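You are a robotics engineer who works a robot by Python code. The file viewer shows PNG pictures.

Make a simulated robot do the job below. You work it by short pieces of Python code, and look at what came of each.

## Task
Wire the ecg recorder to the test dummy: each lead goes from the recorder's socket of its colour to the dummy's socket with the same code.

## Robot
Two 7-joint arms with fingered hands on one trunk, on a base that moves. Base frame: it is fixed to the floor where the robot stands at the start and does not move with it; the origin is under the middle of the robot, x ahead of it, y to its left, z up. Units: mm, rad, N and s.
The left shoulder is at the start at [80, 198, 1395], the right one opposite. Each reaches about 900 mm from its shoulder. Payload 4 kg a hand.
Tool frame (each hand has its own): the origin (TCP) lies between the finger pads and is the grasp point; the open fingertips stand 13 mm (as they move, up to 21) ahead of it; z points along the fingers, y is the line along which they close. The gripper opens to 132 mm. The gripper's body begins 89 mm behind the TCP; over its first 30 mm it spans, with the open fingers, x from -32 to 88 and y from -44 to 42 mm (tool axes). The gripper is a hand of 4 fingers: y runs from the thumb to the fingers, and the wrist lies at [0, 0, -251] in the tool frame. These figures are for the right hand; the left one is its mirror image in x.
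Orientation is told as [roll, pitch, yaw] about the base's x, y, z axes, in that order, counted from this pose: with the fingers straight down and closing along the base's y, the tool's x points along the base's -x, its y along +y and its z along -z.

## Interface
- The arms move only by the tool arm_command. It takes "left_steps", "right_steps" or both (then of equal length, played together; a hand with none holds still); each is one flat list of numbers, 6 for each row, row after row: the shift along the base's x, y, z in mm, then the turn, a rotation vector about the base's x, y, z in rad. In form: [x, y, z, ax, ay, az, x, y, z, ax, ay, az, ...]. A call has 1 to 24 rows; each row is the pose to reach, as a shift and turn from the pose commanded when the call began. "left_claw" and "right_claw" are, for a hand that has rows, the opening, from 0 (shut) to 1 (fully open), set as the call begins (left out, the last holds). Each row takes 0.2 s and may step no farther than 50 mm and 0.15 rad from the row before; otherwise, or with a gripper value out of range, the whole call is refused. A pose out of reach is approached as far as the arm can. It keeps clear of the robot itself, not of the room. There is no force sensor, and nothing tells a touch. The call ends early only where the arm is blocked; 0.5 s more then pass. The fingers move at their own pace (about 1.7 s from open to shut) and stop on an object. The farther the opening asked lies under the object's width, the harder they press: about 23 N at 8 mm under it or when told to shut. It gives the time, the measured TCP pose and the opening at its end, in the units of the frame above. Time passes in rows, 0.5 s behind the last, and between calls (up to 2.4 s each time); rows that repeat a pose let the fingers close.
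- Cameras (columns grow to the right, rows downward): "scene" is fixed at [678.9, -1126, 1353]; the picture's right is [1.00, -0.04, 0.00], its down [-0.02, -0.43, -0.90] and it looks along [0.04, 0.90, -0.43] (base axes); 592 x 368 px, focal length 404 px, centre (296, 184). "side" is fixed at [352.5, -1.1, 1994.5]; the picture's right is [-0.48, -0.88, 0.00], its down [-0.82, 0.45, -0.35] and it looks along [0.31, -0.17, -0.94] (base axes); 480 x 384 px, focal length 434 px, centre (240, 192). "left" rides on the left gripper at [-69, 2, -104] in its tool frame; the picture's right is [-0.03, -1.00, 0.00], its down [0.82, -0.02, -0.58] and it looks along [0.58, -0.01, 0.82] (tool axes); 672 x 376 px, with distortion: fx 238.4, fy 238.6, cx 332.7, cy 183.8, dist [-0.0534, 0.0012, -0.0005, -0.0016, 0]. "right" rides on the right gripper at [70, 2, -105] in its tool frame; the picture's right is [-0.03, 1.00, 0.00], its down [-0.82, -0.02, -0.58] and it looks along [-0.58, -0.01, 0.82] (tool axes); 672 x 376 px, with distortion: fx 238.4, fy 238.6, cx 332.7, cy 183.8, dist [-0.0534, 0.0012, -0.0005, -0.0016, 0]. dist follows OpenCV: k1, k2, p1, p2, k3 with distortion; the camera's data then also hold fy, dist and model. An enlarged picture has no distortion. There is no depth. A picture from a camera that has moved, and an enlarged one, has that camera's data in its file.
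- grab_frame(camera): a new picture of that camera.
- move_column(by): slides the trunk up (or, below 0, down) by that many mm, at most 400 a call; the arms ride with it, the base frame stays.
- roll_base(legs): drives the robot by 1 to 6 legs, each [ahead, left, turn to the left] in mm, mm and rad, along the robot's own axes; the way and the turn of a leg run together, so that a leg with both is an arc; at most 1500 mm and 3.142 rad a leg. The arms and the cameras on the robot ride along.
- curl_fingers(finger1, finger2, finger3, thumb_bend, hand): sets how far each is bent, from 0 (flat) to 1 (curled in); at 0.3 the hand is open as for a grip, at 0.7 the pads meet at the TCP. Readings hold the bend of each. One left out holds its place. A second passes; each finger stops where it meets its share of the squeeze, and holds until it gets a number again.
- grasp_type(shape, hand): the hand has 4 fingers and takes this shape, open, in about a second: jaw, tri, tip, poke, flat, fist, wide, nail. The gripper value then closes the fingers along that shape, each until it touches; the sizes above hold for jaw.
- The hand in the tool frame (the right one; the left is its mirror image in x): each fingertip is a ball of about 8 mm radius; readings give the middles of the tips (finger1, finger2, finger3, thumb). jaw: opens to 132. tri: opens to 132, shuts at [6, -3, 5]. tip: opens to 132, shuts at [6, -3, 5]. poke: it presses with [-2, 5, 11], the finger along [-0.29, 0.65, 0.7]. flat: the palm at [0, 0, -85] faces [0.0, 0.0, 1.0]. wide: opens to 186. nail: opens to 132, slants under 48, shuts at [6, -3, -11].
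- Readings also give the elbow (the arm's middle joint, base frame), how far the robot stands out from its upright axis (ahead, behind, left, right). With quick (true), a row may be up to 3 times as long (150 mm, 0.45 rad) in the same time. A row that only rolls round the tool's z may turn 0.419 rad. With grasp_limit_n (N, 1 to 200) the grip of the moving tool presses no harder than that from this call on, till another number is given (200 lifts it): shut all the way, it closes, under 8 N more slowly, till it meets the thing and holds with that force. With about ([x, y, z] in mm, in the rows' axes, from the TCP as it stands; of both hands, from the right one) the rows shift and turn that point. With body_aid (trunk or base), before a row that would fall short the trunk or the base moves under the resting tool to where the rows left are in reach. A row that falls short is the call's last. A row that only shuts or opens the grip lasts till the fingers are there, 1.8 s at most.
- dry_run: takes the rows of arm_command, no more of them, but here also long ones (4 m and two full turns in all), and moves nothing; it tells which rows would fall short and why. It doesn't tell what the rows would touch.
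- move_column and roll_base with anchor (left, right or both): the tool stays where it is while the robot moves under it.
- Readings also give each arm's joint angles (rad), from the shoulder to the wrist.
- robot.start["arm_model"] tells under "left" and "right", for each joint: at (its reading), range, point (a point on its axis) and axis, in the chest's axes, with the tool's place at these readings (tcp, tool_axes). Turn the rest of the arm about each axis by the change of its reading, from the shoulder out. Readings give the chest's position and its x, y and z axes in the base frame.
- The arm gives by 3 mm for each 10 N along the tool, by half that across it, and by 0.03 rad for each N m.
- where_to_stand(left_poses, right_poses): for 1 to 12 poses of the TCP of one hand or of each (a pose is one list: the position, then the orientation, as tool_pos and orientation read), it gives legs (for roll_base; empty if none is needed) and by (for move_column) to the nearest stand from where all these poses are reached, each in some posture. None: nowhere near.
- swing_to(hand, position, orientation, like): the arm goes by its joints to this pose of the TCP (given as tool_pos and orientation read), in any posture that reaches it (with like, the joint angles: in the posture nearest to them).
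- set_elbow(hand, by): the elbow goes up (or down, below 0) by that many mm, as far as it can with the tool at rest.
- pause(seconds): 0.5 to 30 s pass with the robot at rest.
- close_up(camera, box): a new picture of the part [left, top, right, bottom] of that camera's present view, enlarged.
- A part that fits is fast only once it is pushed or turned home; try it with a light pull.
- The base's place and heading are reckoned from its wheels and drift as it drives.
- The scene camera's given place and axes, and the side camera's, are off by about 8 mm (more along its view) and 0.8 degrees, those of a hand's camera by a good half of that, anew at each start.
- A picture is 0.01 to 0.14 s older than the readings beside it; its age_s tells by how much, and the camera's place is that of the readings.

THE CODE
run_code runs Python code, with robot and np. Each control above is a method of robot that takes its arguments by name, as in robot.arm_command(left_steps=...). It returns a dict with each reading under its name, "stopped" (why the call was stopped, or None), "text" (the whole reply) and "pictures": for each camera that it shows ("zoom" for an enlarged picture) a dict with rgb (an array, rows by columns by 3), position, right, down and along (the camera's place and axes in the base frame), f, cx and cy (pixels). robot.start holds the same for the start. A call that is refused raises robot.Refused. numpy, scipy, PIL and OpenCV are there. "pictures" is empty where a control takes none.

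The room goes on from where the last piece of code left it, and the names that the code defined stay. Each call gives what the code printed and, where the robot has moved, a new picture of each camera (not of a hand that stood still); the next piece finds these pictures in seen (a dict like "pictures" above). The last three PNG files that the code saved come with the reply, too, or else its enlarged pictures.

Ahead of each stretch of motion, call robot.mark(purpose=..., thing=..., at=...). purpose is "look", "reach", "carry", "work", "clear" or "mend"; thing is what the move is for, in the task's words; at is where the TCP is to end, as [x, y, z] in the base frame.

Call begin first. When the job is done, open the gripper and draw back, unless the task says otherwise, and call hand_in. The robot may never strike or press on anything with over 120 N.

Request:
begin()

```text
The code runs in /workdir/runs/start0.
time_s: 0.0
left_tool_pos: [315.5, 35.0, 986.5]
left_orientation: [0.0, 0.0, 0.001]
left_grip_width: 131.8
left_shape: jaw
left_bend: [0.3, 0.3, 0.3, 0.3]
left_fingertips: [[-17.9, 73.1, 5.5], [18.2, 74.1, 5.2], [18.1, -73.7, 4.9], [-17.7, -73.9, 5.1]]
left_joint angles: [-0.604, -0.785, 1.283, 1.499, 2.033, 2.655, -2.075]
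left_elbow: [72.7, 201.5, 1142.5]
right_tool_pos: [345.7, -300.6, 987.7]
right_orientation: [0.0, 0.0, 0.0]
right_grip_width: 132.1
right_shape: jaw
right_bend: [0.3, 0.3, 0.3, 0.3]
right_fingertips: [[17.5, 74.5, 4.5], [-18.5, 73.9, 4.9], [-18.7, -73.7, 4.8], [18.8, -74.8, 5.3]]
right_joint angles: [0.372, -0.723, 1.183, 1.574, 1.934, 2.766, -0.009]
right_elbow: [75.5, -195.9, 1132.1]
trunk travel left (down, up): [-804.0, 36.0]
robot x, y, heading: [-2.1, -0.8, 0.003]
stands out: [411.0, 275.0, 346.0, 384.0]
chest position: [1.0, -0.1, 1394.2]
chest axes: [[1.0, 0.0, -0.0008], [0.0, 1.0, 0.0004], [0.0008, -0.0004, 1.0]]
at 0 s; pictures: scene, right, left, side
```

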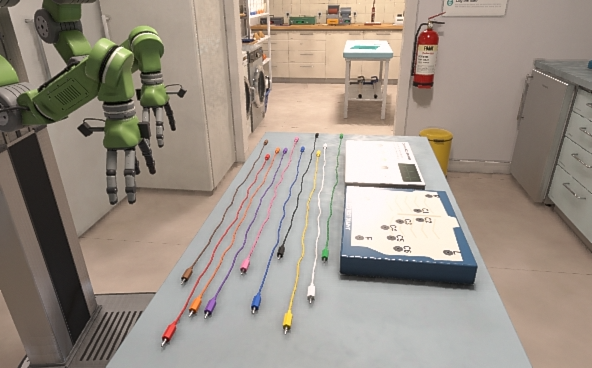

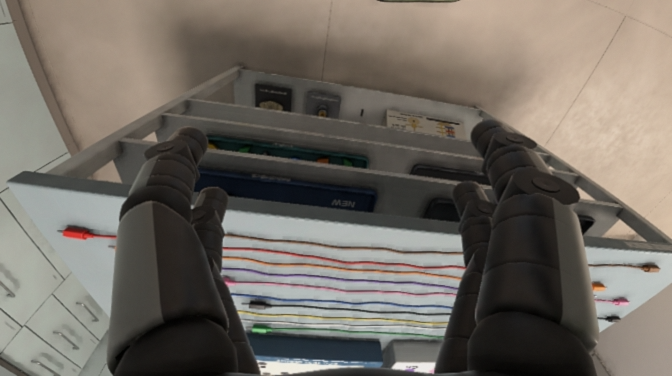

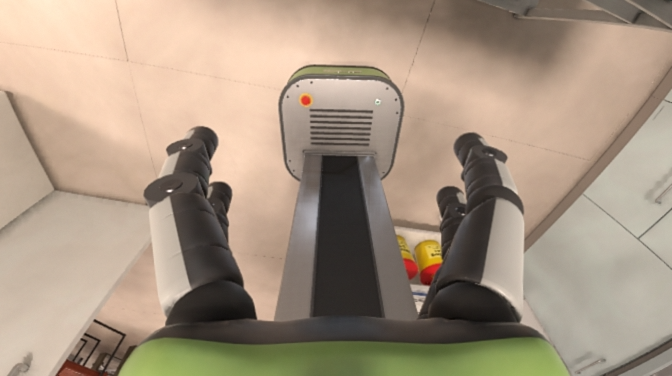

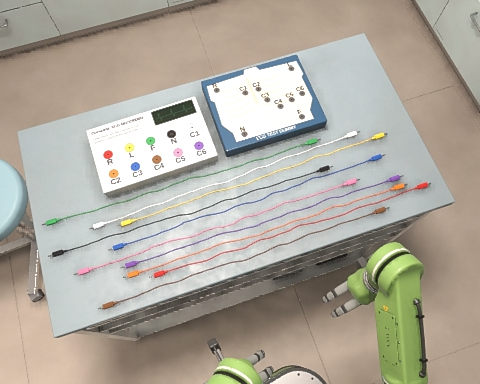

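```python
from PIL import Image
import json
print(robot.start.keys())
for k,v in robot.start.items():
    if k not in('pictures','text'): print(k,v)
for c,p in robot.start['pictures'].items():
    print(c,{k:v for k,v in p.items() if k!='rgb'})
def zoom(cam,box,name=None):
    r=robot.close_up(camera=cam,box=box)
    p=r['pictures']['zoom']
    if name: Image.fromarray(p['rgb']).save(name)
    return p
z1=zoom('side',[80,85,224,200],'z1.png')
z2=zoom('side',[195,45,339,160],'z2.png')
z3=zoom('scene',[330,130,490,290],'z3.png')
print({k:v for k,v in z1.items() if k!='rgb'}, z1['rgb'].shape)
```

```text
dict_keys(['stopped', 'text', 'time_s', 'left_tool_pos', 'left_orientation', 'left_grip_width', 'left_shape', 'left_bend', 'left_fingertips', 'left_joint angles', 'left_elbow', 'right_tool_pos', 'right_orientation', 'right_grip_width', 'right_shape', 'right_bend', 'right_fingertips', 'right_joint angles', 'right_elbow', 'trunk travel left (down, up)', 'robot x, y, heading', 'stands out', 'chest position', 'chest axes', 'pictures', 'arm_model'])
stopped None
time_s 0.0
left_tool_pos [315.5, 35.0, 986.5]
left_orientation [0.0, 0.0, 0.001]
left_grip_width 131.8
left_shape jaw
left_bend [0.3, 0.3, 0.3, 0.3]
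left_fingertips [[-17.9, 73.1, 5.5], [18.2, 74.1, 5.2], [18.1, -73.7, 4.9], [-17.7, -73.9, 5.1]]
left_joint angles [-0.604, -0.785, 1.283, 1.499, 2.033, 2.655, -2.075]
left_elbow [72.7, 201.5, 1142.5]
right_tool_pos [345.7, -300.6, 987.7]
right_orientation [0.0, 0.0, 0.0]
right_grip_width 132.1
right_shape jaw
right_bend [0.3, 0.3, 0.3, 0.3]
right_fingertips [[17.5, 74.5, 4.5], [-18.5, 73.9, 4.9], [-18.7, -73.7, 4.8], [18.8, -74.8, 5.3]]
right_joint angles [0.372, -0.723, 1.183, 1.574, 1.934, 2.766, -0.009]
right_elbow [75.5, -195.9, 1132.1]
trunk travel left (down, up) [-804.0, 36.0]
robot x, y, heading [-2.1, -0.8, 0.003]
stands out [411.0, 275.0, 346.0, 384.0]
chest position [1.0, -0.1, 1394.2]
chest axes [[1.0, 0.0, -0.0008], [0.0, 1.0, 0.0004], [0.0008, -0.0004, 1.0]]
arm_model {'left': {'at': [-0.60441, -0.78627, 1.28334, 1.49906, 2.03261, 2.6543, -2.07589], 'range': [[-1.8675, 1.8675], [-1.15192, 2.16421], [-0.45379, 1.65806], [0.03491, 2.56563], [-2.86234, 2.86234], [-2.86234, 2.86234], [-3.00197, 3.00197]], 'point': [[78.8, 198.1, 100.2], [78.9, 198.1, 0.1], [-18.8, 265.5, -118.6], [73.2, 202.0, -249.0], [158.7, 143.0, -241.4], [314.1, 35.6, -155.6], [314.2, 35.6, -225.6]], 'axis': [[-0.0008, 0.0004, 1.0], [-0.5682, -0.8229, -0.0002], [-0.5682, -0.8229, -0.0002], [-0.5682, -0.8229, -0.0002], [-0.7492, 0.5174, -0.4135], [-0.4193, 0.7584, 0.4991], [-0.0009, 0.001, 1.0]], 'slides': [False, False, False, False, False, False, False], 'tcp': [314.3, 35.4, -406.9], 'tool_axes': [[-1.0, 0.0001, -0.0008], [0.0001, 1.0, -0.001], [0.0009, -0.001, -1.0]]}, 'right': {'at': [0.37106, -0.72222, 1.18298, 1.57446, 1.93313, 2.76704, -0.00873], 'range': [[-1.8675, 1.8675], [-1.15192, 2.16421], [-0.45379, 1.65806], [0.03491, 2.56563], [-2.86234, 2.86234], [-2.86234, 2.86234], [-3.00197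, 3.00197]], 'point': [[78.8, -197.0, 100.3], [78.9, -197.0, 0.3], [-24.5, -156.8, -125.8], [75.3, -195.6, -260.1], [171.7, -233.1, -248.5], [344.5, -300.4, -155.4], [344.6, -300.4, -225.4]], 'axis': [[0.0008, -0.0004, -1.0], [-0.3626, -0.9319, 0.0001], [-0.3626, -0.9319, 0.0001], [-0.3626, -0.9319, 0.0001], [0.8328, -0.324, 0.4489], [0.8665, -0.0078, -0.4991], [0.0013, -0.0003, -1.0]], 'slides': [False, False, False, False, False, False, False], 'tcp': [344.8, -300.4, -406.7], 'tool_axes': [[-1.0, 0.0001, -0.0013], [0.0001, 1.0, -0.0003], [0.0013, -0.0003, -1.0]]}}
scene {'position': array([  678.9, -1126. ,  1353. ]), 'right': array([ 0.9991, -0.0416,  0.    ]), 'down': array([-0.0178, -0.4287, -0.9033]), 'along': array([ 0.0376,  0.9025, -0.4291]), 'f': 404.2, 'cx': 296.0, 'cy': 184.0, 'age_s': 0.127}
right {'position': array([ 277.2, -299.4, 1091.6]), 'right': array([2.650e-02, 9.997e-01, 4.000e-04]), 'down': array([ 0.8167, -0.0218,  0.5766]), 'along': array([ 0.5764, -0.015 , -0.817 ]), 'f': 238.4, 'cx': 332.7, 'cy': 183.8, 'fy': 238.6, 'dist': array([-0.0534,  0.0012, -0.0005, -0.0016,  0.    ]), 'model': 'radial', 'age_s': 0.133}
left {'position': array([ 384.5,   37.7, 1090.7]), 'right': array([ 0.0233, -0.9997,  0.0018]), 'down': array([-0.8159, -0.0179,  0.5779]), 'along': array([-0.5777, -0.0149, -0.8161]), 'f': 238.4, 'cx': 332.7, 'cy': 183.8, 'fy': 238.6, 'dist': array([-0.0534,  0.0012, -0.0005, -0.0016,  0.    ]), 'model': 'radial', 'age_s': 0.133}
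side {'position': array([ 3.5250e+02, -1.1000e+00,  1.9945e+03]), 'right': array([-0.4751, -0.8799,  0.    ]), 'down': array([-0.8249,  0.4454, -0.3481]), 'along': array([ 0.3063, -0.1654, -0.9374]), 'f': 433.7, 'cx': 240.0, 'cy': 192.0, 'age_s': 0.131}
{'position': array([ 3.5250e+02, -1.1000e+00,  1.9945e+03]), 'right': array([-0.4751, -0.8799,  0.    ]), 'down': array([-0.8249,  0.4454, -0.3481]), 'along': array([ 0.3063, -0.1654, -0.9374]), 'f': 1445.8, 'cx': 533.3, 'cy': 357.0, 'age_s': 0.131} (384, 480, 3)
at 0 s; pictures: z1.png, z2.png, z3.png
```

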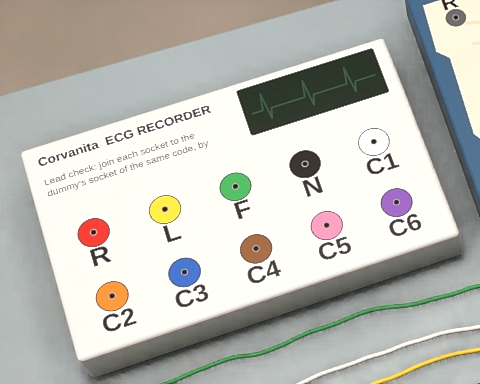

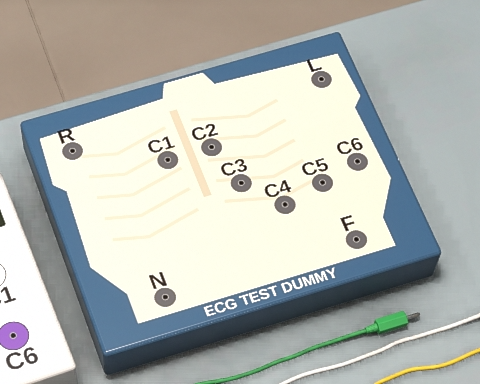

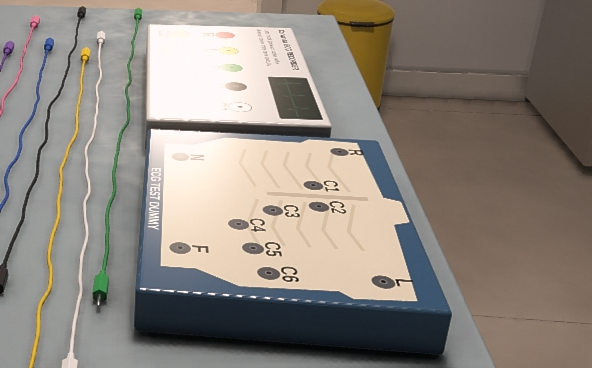

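```python
z1=zoom('side',[85,115,165,179],'z1.png')
z2=zoom('scene',[150,265,270,355],'z2.png')
z3=zoom('scene',[230,225,350,345],'z3.png')
```

```text
at 0 s; pictures: z1.png, z2.png, z3.png
```

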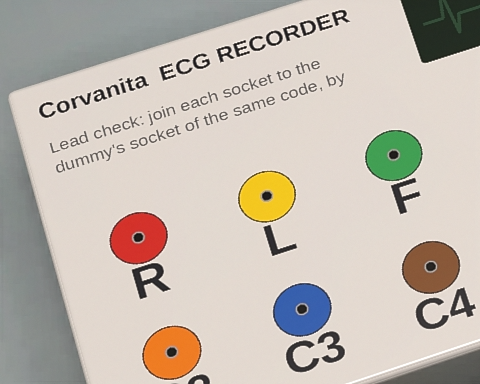

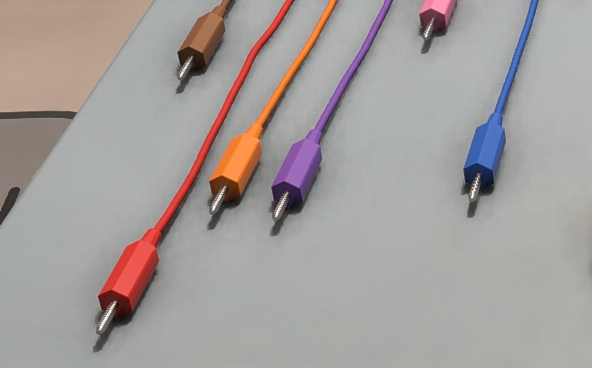

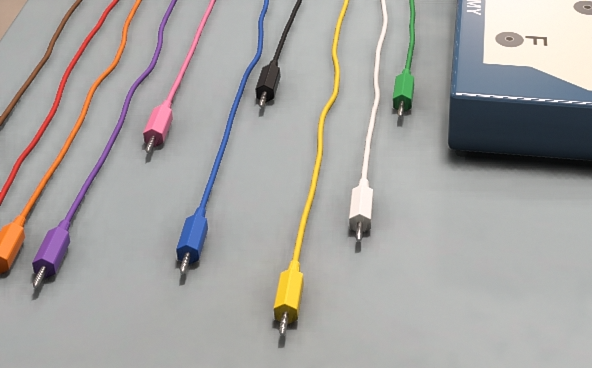

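```python
import cv2, pickle
def mosaic(cam, box, k=6):
    W,H={'side':(480,384),'scene':(592,368),'left':(672,376),'right':(672,376)}[cam]
    w,h=W/k,H/k
    nx=int(np.ceil((box[2]-box[0])/w)); ny=int(np.ceil((box[3]-box[1])/h))
    tiles=[]
    for j in range(ny):
        for i in range(nx):
            x0=min(box[0]+i*w,W-w); y0=min(box[1]+j*h,H-h)
            p=robot.close_up(camera=cam,box=[x0,y0,x0+w,y0+h])['pictures']['zoom']
            tiles.append(p)
    p0=tiles[0]
    f=p0['f']; cx=p0['cx']; cy=p0['cy']
    out=np.zeros((ny*H+10,nx*W+10,3),np.uint8)
    for p in tiles:
        assert abs(p['f']-f)<1,(p['f'],f)
        dx=cx-p['cx']; dy=cy-p['cy']
        ix=int(round(dx)); iy=int(round(dy))
        im=p['rgb']
        if abs(dx-ix)>0.05 or abs(dy-iy)>0.05:
            im=cv2.warpAffine(im,np.array([[1,0,dx-ix],[0,1,dy-iy]],float),(im.shape[1],im.shape[0]),borderMode=cv2.BORDER_REPLICATE)
        hh=min(im.shape[0],out.shape[0]-iy); ww=min(im.shape[1],out.shape[1]-ix)
        out[iy:iy+hh,ix:ix+ww]=im[:hh,:ww]
    q=dict(p0); q['rgb']=out
    return q
import time
t=time.time()
MS=mosaic('side',[0,0,480,384])
print(time.time()-t, {k:v for k,v in MS.items() if k!='rgb'},MS['rgb'].shape)
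Image.fromarray(MS['rgb']).save('ms.png')
```

```text
14.783940076828003 {'position': array([ 3.5250e+02, -1.1000e+00,  1.9945e+03]), 'right': array([-0.4751, -0.8799,  0.    ]), 'down': array([-0.8249,  0.4454, -0.3481]), 'along': array([ 0.3063, -0.1654, -0.9374]), 'f': 2602.5, 'cx': 1440.0, 'cy': 1152.0, 'age_s': 0.131} (2314, 2890, 3)
at 0 s; pictures: 041_zoom.png, 042_zoom.png, 043_zoom.png
```

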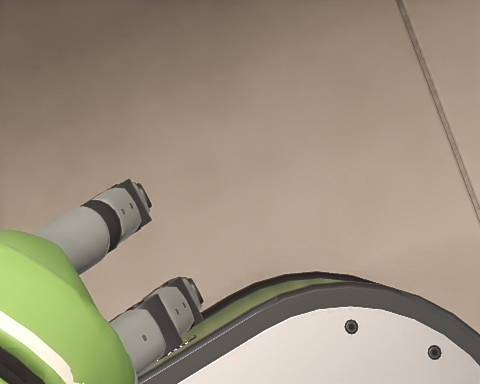

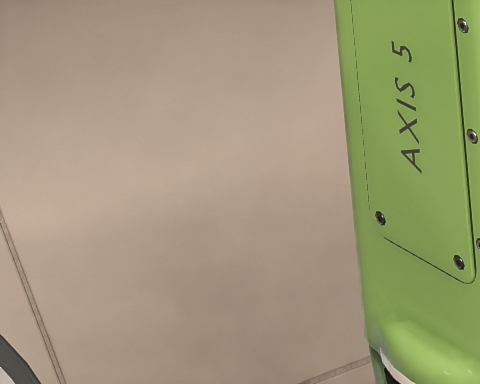

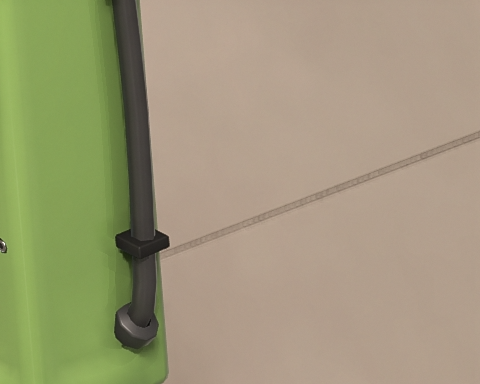

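```python
MC=mosaic('scene',[0,0,592,368])
Image.fromarray(MC['rgb']).save('mc.png')
pickle.dump((MS,MC),open('mos0.pkl','wb'))
import os; print(os.getcwd(), os.listdir('.')[:10])
print({k:v for k,v in MC.items() if k!='rgb'},MC['rgb'].shape)
```

```text
Traceback (most recent call last):
  File "code4", line 2, in <module>
    MC=mosaic('scene',[0,0,592,368])
  File "code3", line 17, in mosaic
    assert abs(p['f']-f)<1,(p['f'],f)
           ^^^^^^^^^^^^^^^
AssertionError: (2426.4, 2424.2)
at 0 s; pictures: 077_zoom.png, 078_zoom.png, 079_zoom.png
```

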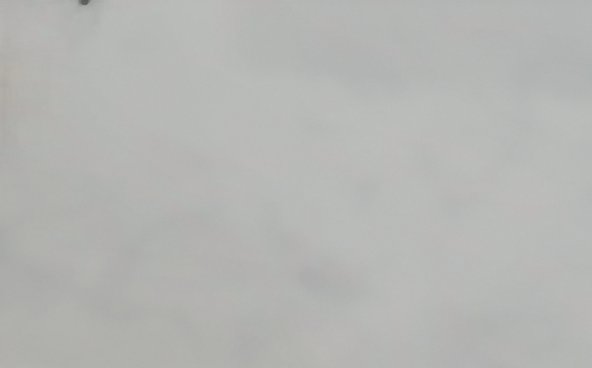

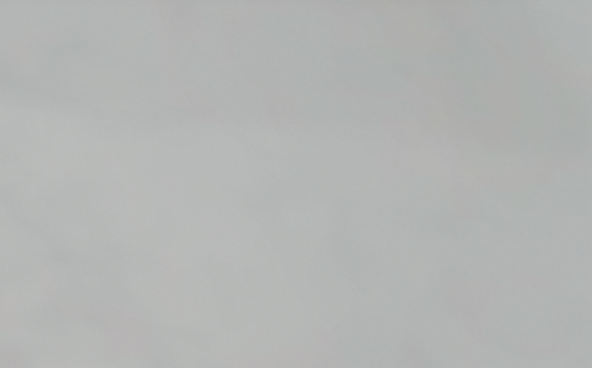

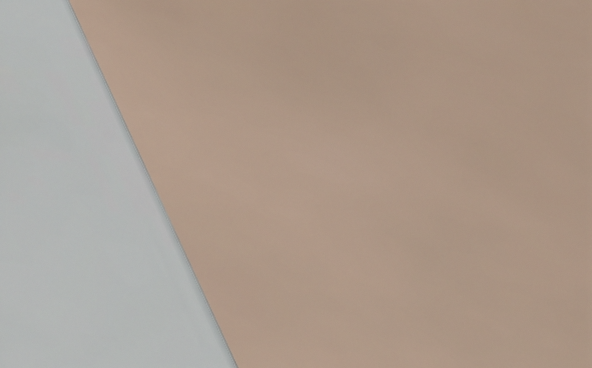

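View /workdir/runs/start0/ms.png

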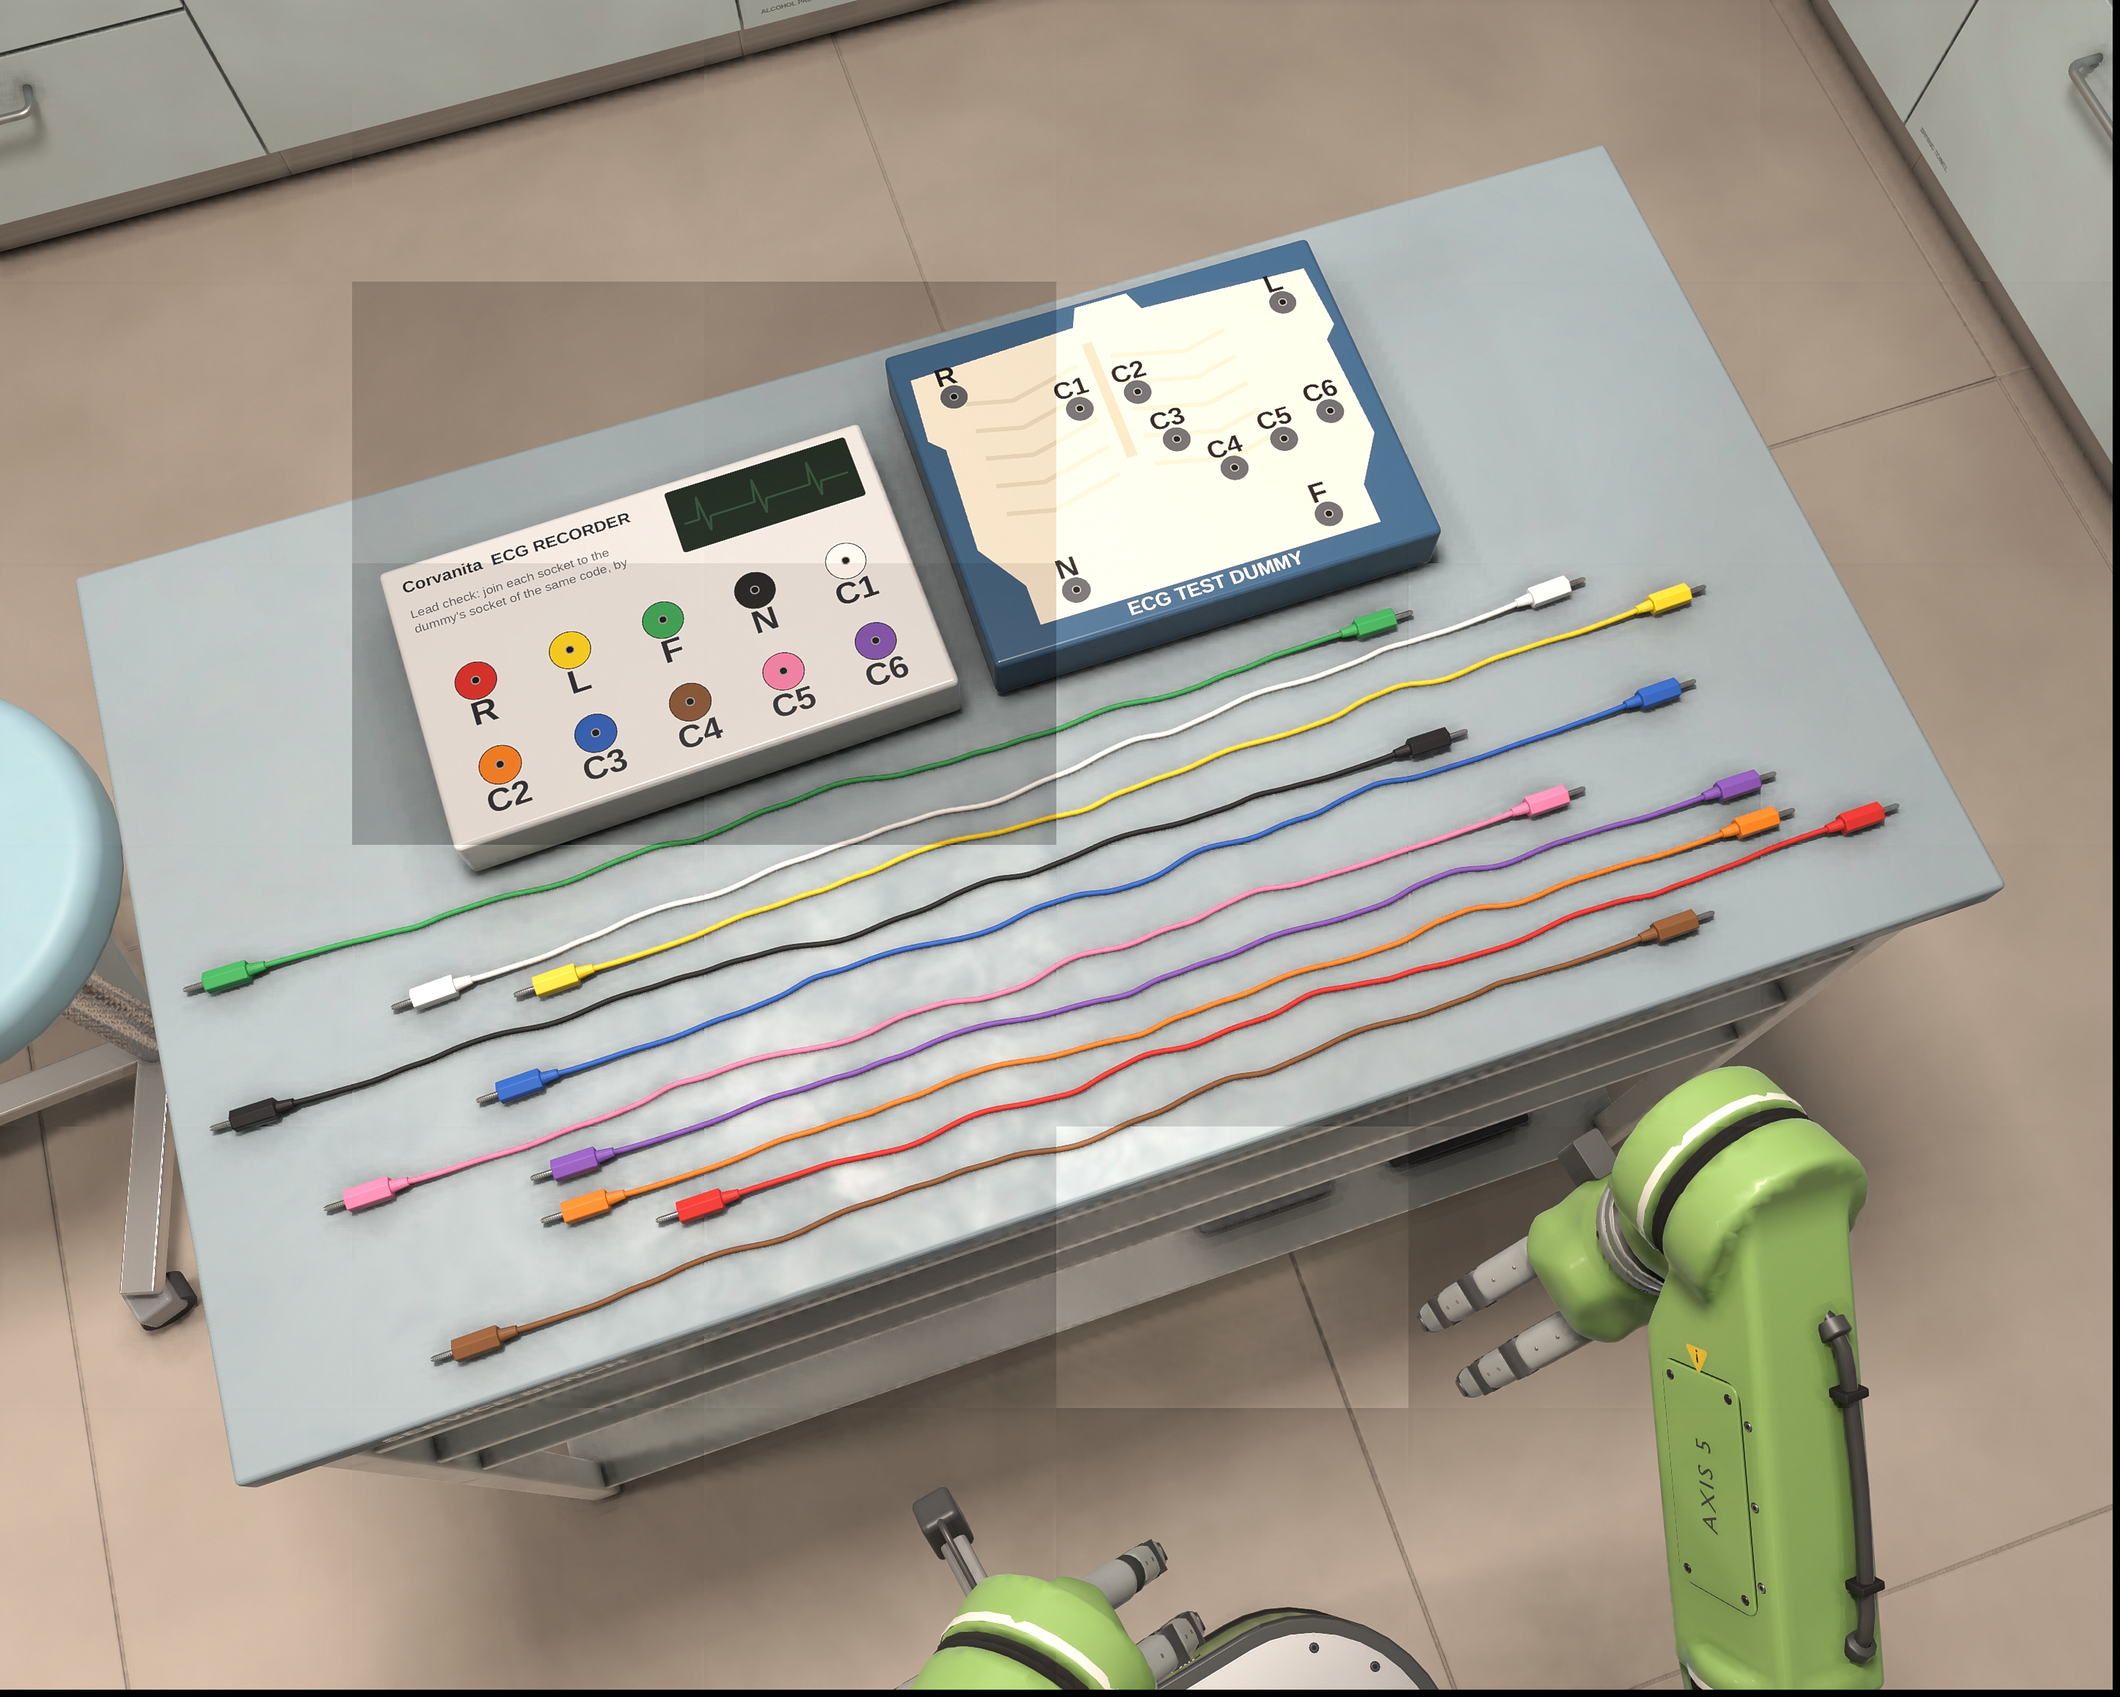

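View /workdir/runs/start0/mc.png

```text
The path /workdir/runs/start0/mc.png does not exist. Please provide a valid path.
```

```python
SZ={'side':(480,384),'scene':(592,368),'left':(672,376),'right':(672,376)}
def mosaic(cam, box, k=6):
    W,H=SZ[cam]
    w,h=W/k,H/k
    nx=int(np.ceil((box[2]-box[0])/w-1e-6)); ny=int(np.ceil((box[3]-box[1])/h-1e-6))
    tiles=[]
    for j in range(ny):
        for i in range(nx):
            x0=min(box[0]+i*w,W-w); y0=min(box[1]+j*h,H-h)
            p=robot.close_up(camera=cam,box=[x0,y0,x0+w,y0+h])['pictures']['zoom']
            tiles.append(p)
    p0=tiles[0]
    f=p0['f']; cx=p0['cx']; cy=p0['cy']
    out=np.zeros((ny*H,nx*W,3),np.uint8)
    for p in tiles:
        s=f/p['f']
        M=np.array([[s,0,cx-s*p['cx']],[0,s,cy-s*p['cy']]])
        im=cv2.warpAffine(p['rgb'],M,(out.shape[1],out.shape[0]),borderMode=cv2.BORDER_REPLICATE)
        m=cv2.warpAffine(np.full(p['rgb'].shape[:2],255,np.uint8),M,(out.shape[1],out.shape[0]))>20
        out[m]=im[m]
    q=dict(p0); q['rgb']=out
    return q
MC=mosaic('scene',[0,0,592,368])
Image.fromarray(MC['rgb']).save('mc.png')
pickle.dump((MS,MC),open('mos0.pkl','wb'))
print({k:v for k,v in MC.items() if k!='rgb'},MC['rgb'].shape)
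Image.fromarray(MC['rgb'][700:2208,800:3000]).save('a.png')
```

```text
{'position': array([  678.9, -1126. ,  1353. ]), 'right': array([ 0.9991, -0.0416,  0.    ]), 'down': array([-0.0178, -0.4287, -0.9033]), 'along': array([ 0.0376,  0.9025, -0.4291]), 'f': 2424.2, 'cx': 1775.4, 'cy': 1103.6, 'age_s': 0.127} (2208, 3552, 3)
at 0 s; pictures: none, as the robot has not moved
```

View /workdir/runs/start0/mc.png

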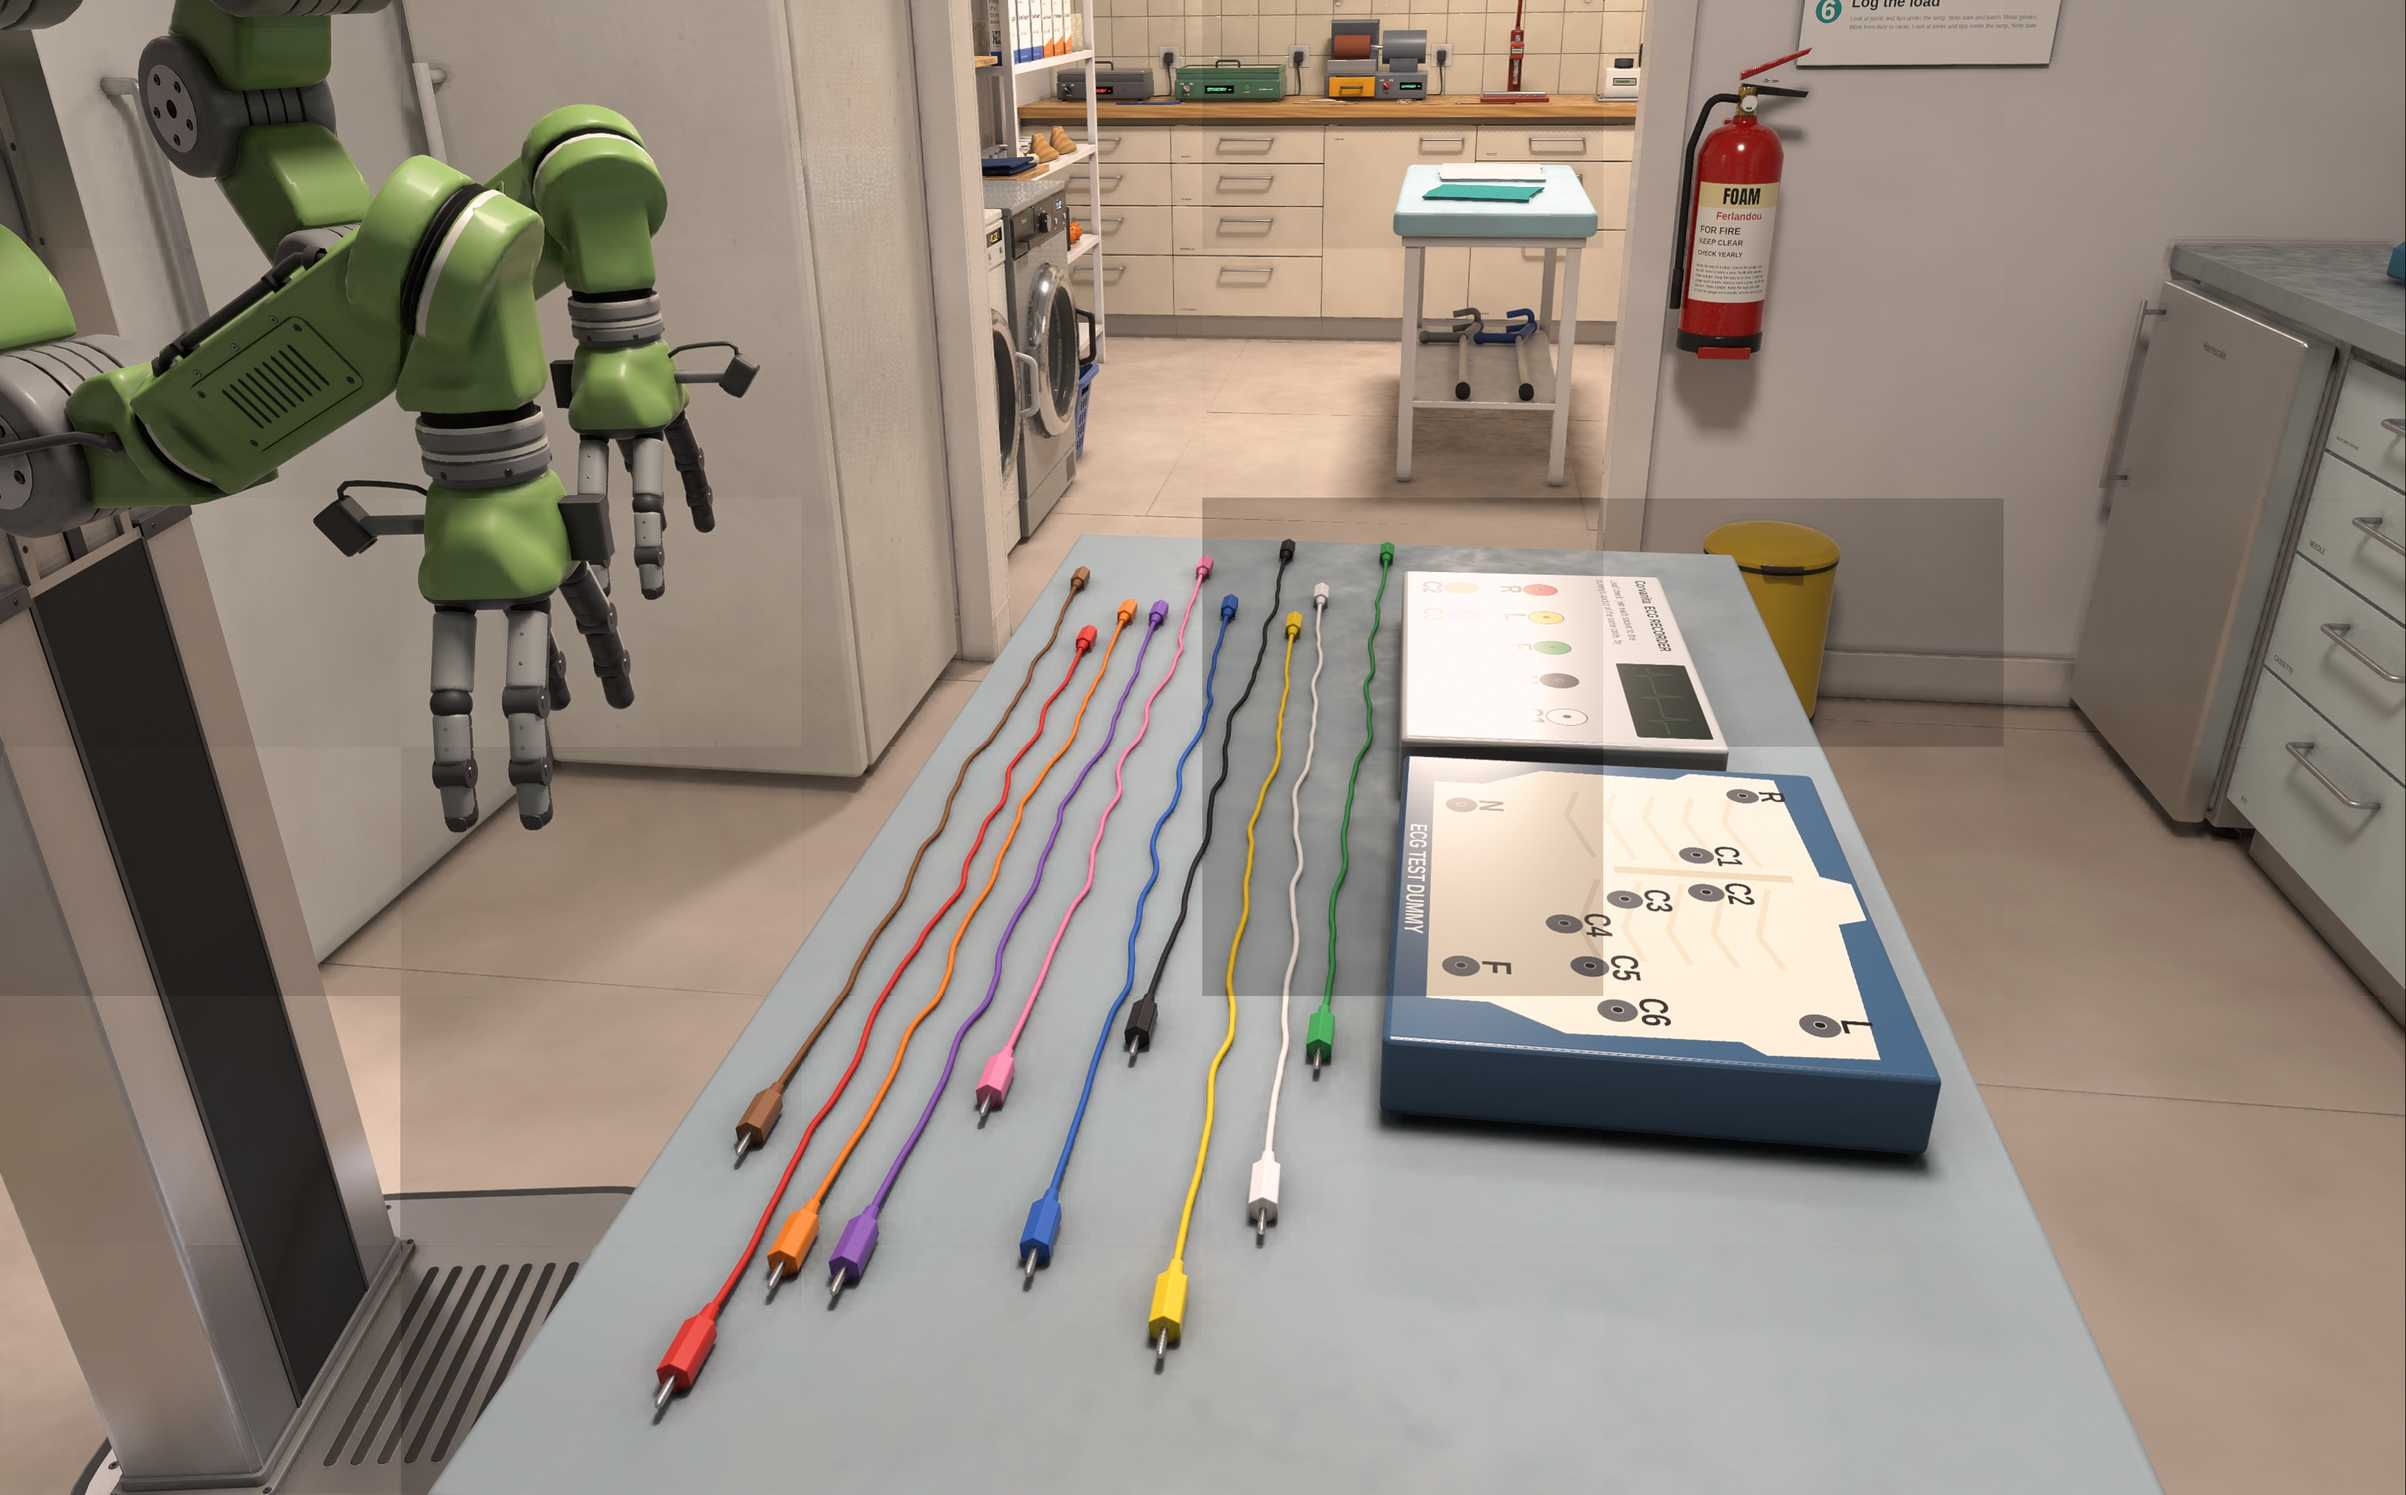

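```python
ss=2890/2156; sc=3552/2433
S_side={'rR':(483,691),'rL':(579,660),'rF':(674,630),'rN':(767,600),'rC1':(860,570),'rC2':(508,777),'rC3':(605,745),'rC4':(701,713),'rC5':(796,682),'rC6':(890,651),
'dR':(970,403),'dL':(1304,307),'dC1':(1098,415),'dC2':(1156,398),'dC3':(1196,446),'dC4':(1255,475),'dC5':(1305,446),'dC6':(1352,417),'dF':(1351,522),'dN':(1094,599)}
S_scene={'rR':(1558,597),'rL':(1563,624),'rF':(1570,655),'rN':(1577,688),'rC1':(1585,724),
'dR':(1762,805),'dL':(1840,1037),'dC1':(1715,864),'dC2':(1725,902),'dC3':(1643,909),'dC4':(1582,933),'dC5':(1607,976),'dC6':(1635,1021),'dF':(1477,976),'dN':(1478,813)}
def crop(P,c,r=30,z=4):
    x,y=int(round(c[0])),int(round(c[1]))
    im=cv2.copyMakeBorder(P['rgb'],r,r,r,r,cv2.BORDER_CONSTANT)[y:y+2*r,x:x+2*r]
    return cv2.resize(im,None,fx=z,fy=z,interpolation=cv2.INTER_CUBIC)
def grid(ims,n):
    ims=list(ims)
    while len(ims)%n: ims.append(np.zeros_like(ims[0]))
    return np.vstack([np.hstack(ims[i:i+n]) for i in range(0,len(ims),n)])
def ray(P,uv):
    d=P['along']+P['right']*(uv[0]-P['cx'])/P['f']+P['down']*(uv[1]-P['cy'])/P['f']
    return np.array(P['position'],float), d/np.linalg.norm(d)
def proj(P,X):
    v=np.asarray(X,float)-P['position']; z=v@P['along']
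    return np.stack([P['cx']+P['f']*(v@P['right'])/z,P['cy']+P['f']*(v@P['down'])/z],-1)
def onz(P,uv,z):
    o,d=ray(P,uv); return o+d*(z-o[2])/d[2]
def tri(rays):
    A=np.zeros((3,3));b=np.zeros(3)
    for o,d in rays:
        M=np.eye(3)-np.outer(d,d);A+=M;b+=M@o
    X=np.linalg.solve(A,b)
    return X,[np.linalg.norm((np.eye(3)-np.outer(d,d))@(X-o)) for o,d in rays]
np.set_printoptions(precision=2,suppress=True,linewidth=150)
for k in S_scene:
    print(k,*tri([ray(MS,np.array(S_side[k])*ss),ray(MC,np.array(S_scene[k])*sc)]))
Image.fromarray(grid([crop(MS,np.array(v)*ss,35,3) for v in S_side.values()],5)).save('a.png')
Image.fromarray(grid([crop(MC,np.array(v)*sc,35,3) for v in S_scene.values()],5)).save('b.png')
```

```text
rR [986.82  75.31 908.98] [np.float64(7.863083936347751), np.float64(7.863083936348148)]
rL [976.96  14.65 910.21] [np.float64(7.3800995102517835), np.float64(7.380099510251665)]
rF [967.96 -45.85 910.05] [np.float64(7.331941704022873), np.float64(7.331941704022889)]
rN [ 958.77 -105.9   910.58] [np.float64(7.029195190668709), np.float64(7.029195190668431)]
rC1 [ 949.42 -166.54  911.58] [np.float64(6.889983043781779), np.float64(6.889983043781709)]
dR [1024.75 -284.32  912.11] [np.float64(6.093265875705919), np.float64(6.0932658757056135)]
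dL [ 983.16 -513.61  913.1 ] [np.float64(4.61735815550942), np.float64(4.61735815550973)]
dC1 [ 975.89 -352.98  912.88] [np.float64(5.518880843173301), np.float64(5.518880843172904)]
dC2 [ 968.96 -392.49  912.72] [np.float64(5.18377014592206), np.float64(5.183770145921719)]
dC3 [ 924.8  -397.33  912.65] [np.float64(5.010499183844242), np.float64(5.010499183844273)]
dC4 [ 887.7  -419.71  913.02] [np.float64(4.906034600355086), np.float64(4.906034600354983)]
dC5 [ 890.62 -458.97  913.03] [np.float64(4.5651678867206105), np.float64(4.565167886720801)]
dC6 [ 894.3  -496.87  913.22] [np.float64(4.123889939853963), np.float64(4.123889939854251)]
dF [ 828.4  -455.82  912.88] [np.float64(4.401419437103429), np.float64(4.401419437103833)]
dN [ 859.38 -286.08  912.07] [np.float64(5.500993717756745), np.float64(5.500993717756571)]
at 0 s; pictures: a.png, b.png
```

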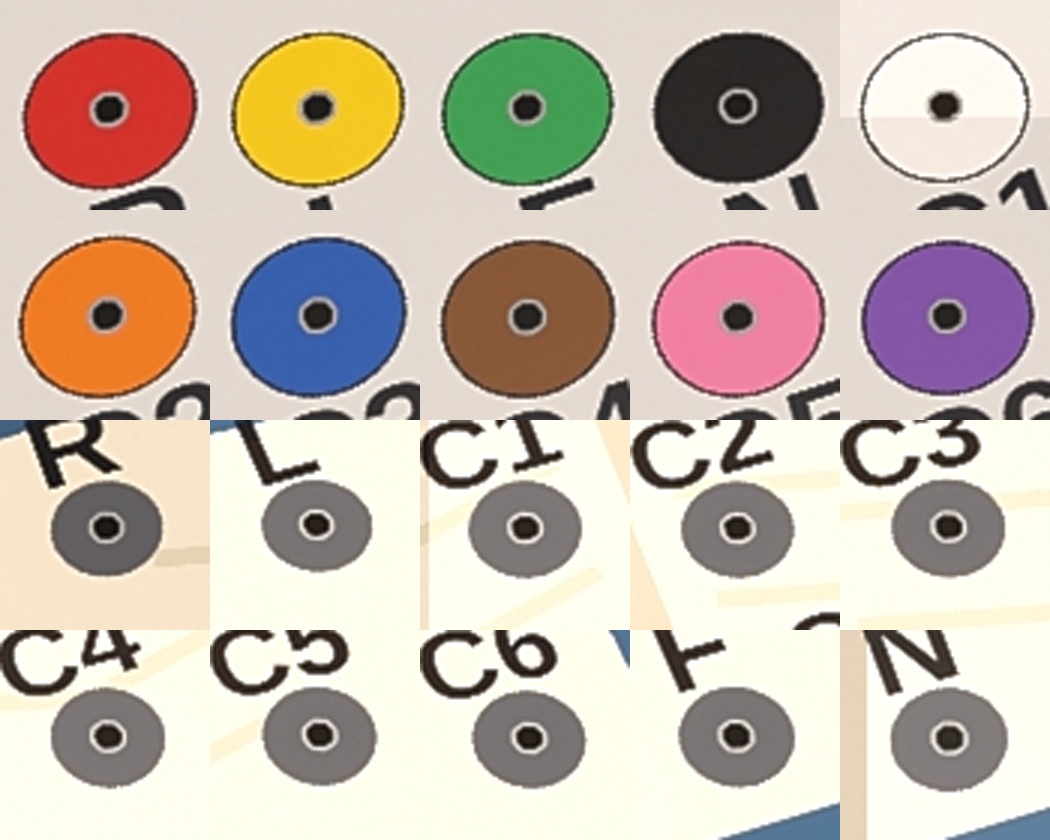

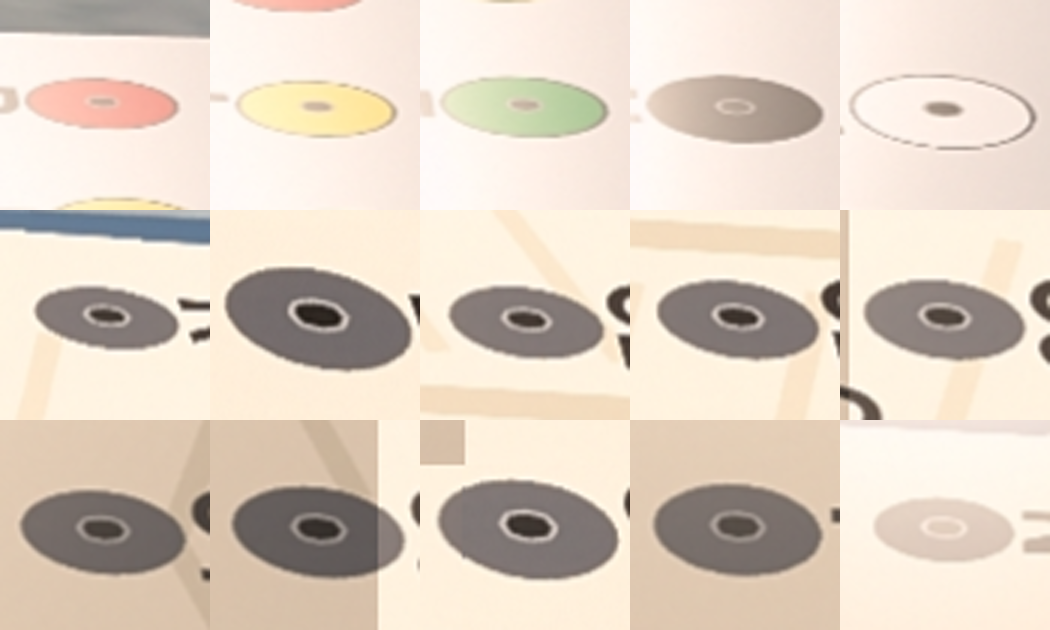

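```python
MR=mosaic('right',[0,0,672,376],k=4)
print({k:v for k,v in MR.items() if k!='rgb'},MR['rgb'].shape)
Image.fromarray(MR['rgb']).save('mr.png')
Image.fromarray(MC['rgb'][550:1300,400:1200]).resize((1600,1500),Image.BICUBIC).save('a.png')
```

```text
{'position': array([ 277.2, -299.4, 1091.6]), 'right': array([0.03, 1.  , 0.  ]), 'down': array([ 0.82, -0.02,  0.58]), 'along': array([ 0.58, -0.01, -0.82]), 'f': 691.1, 'cx': 1164.5, 'cy': 644.8, 'age_s': 0.133} (1504, 2688, 3)
at 0 s; pictures: a.png
```

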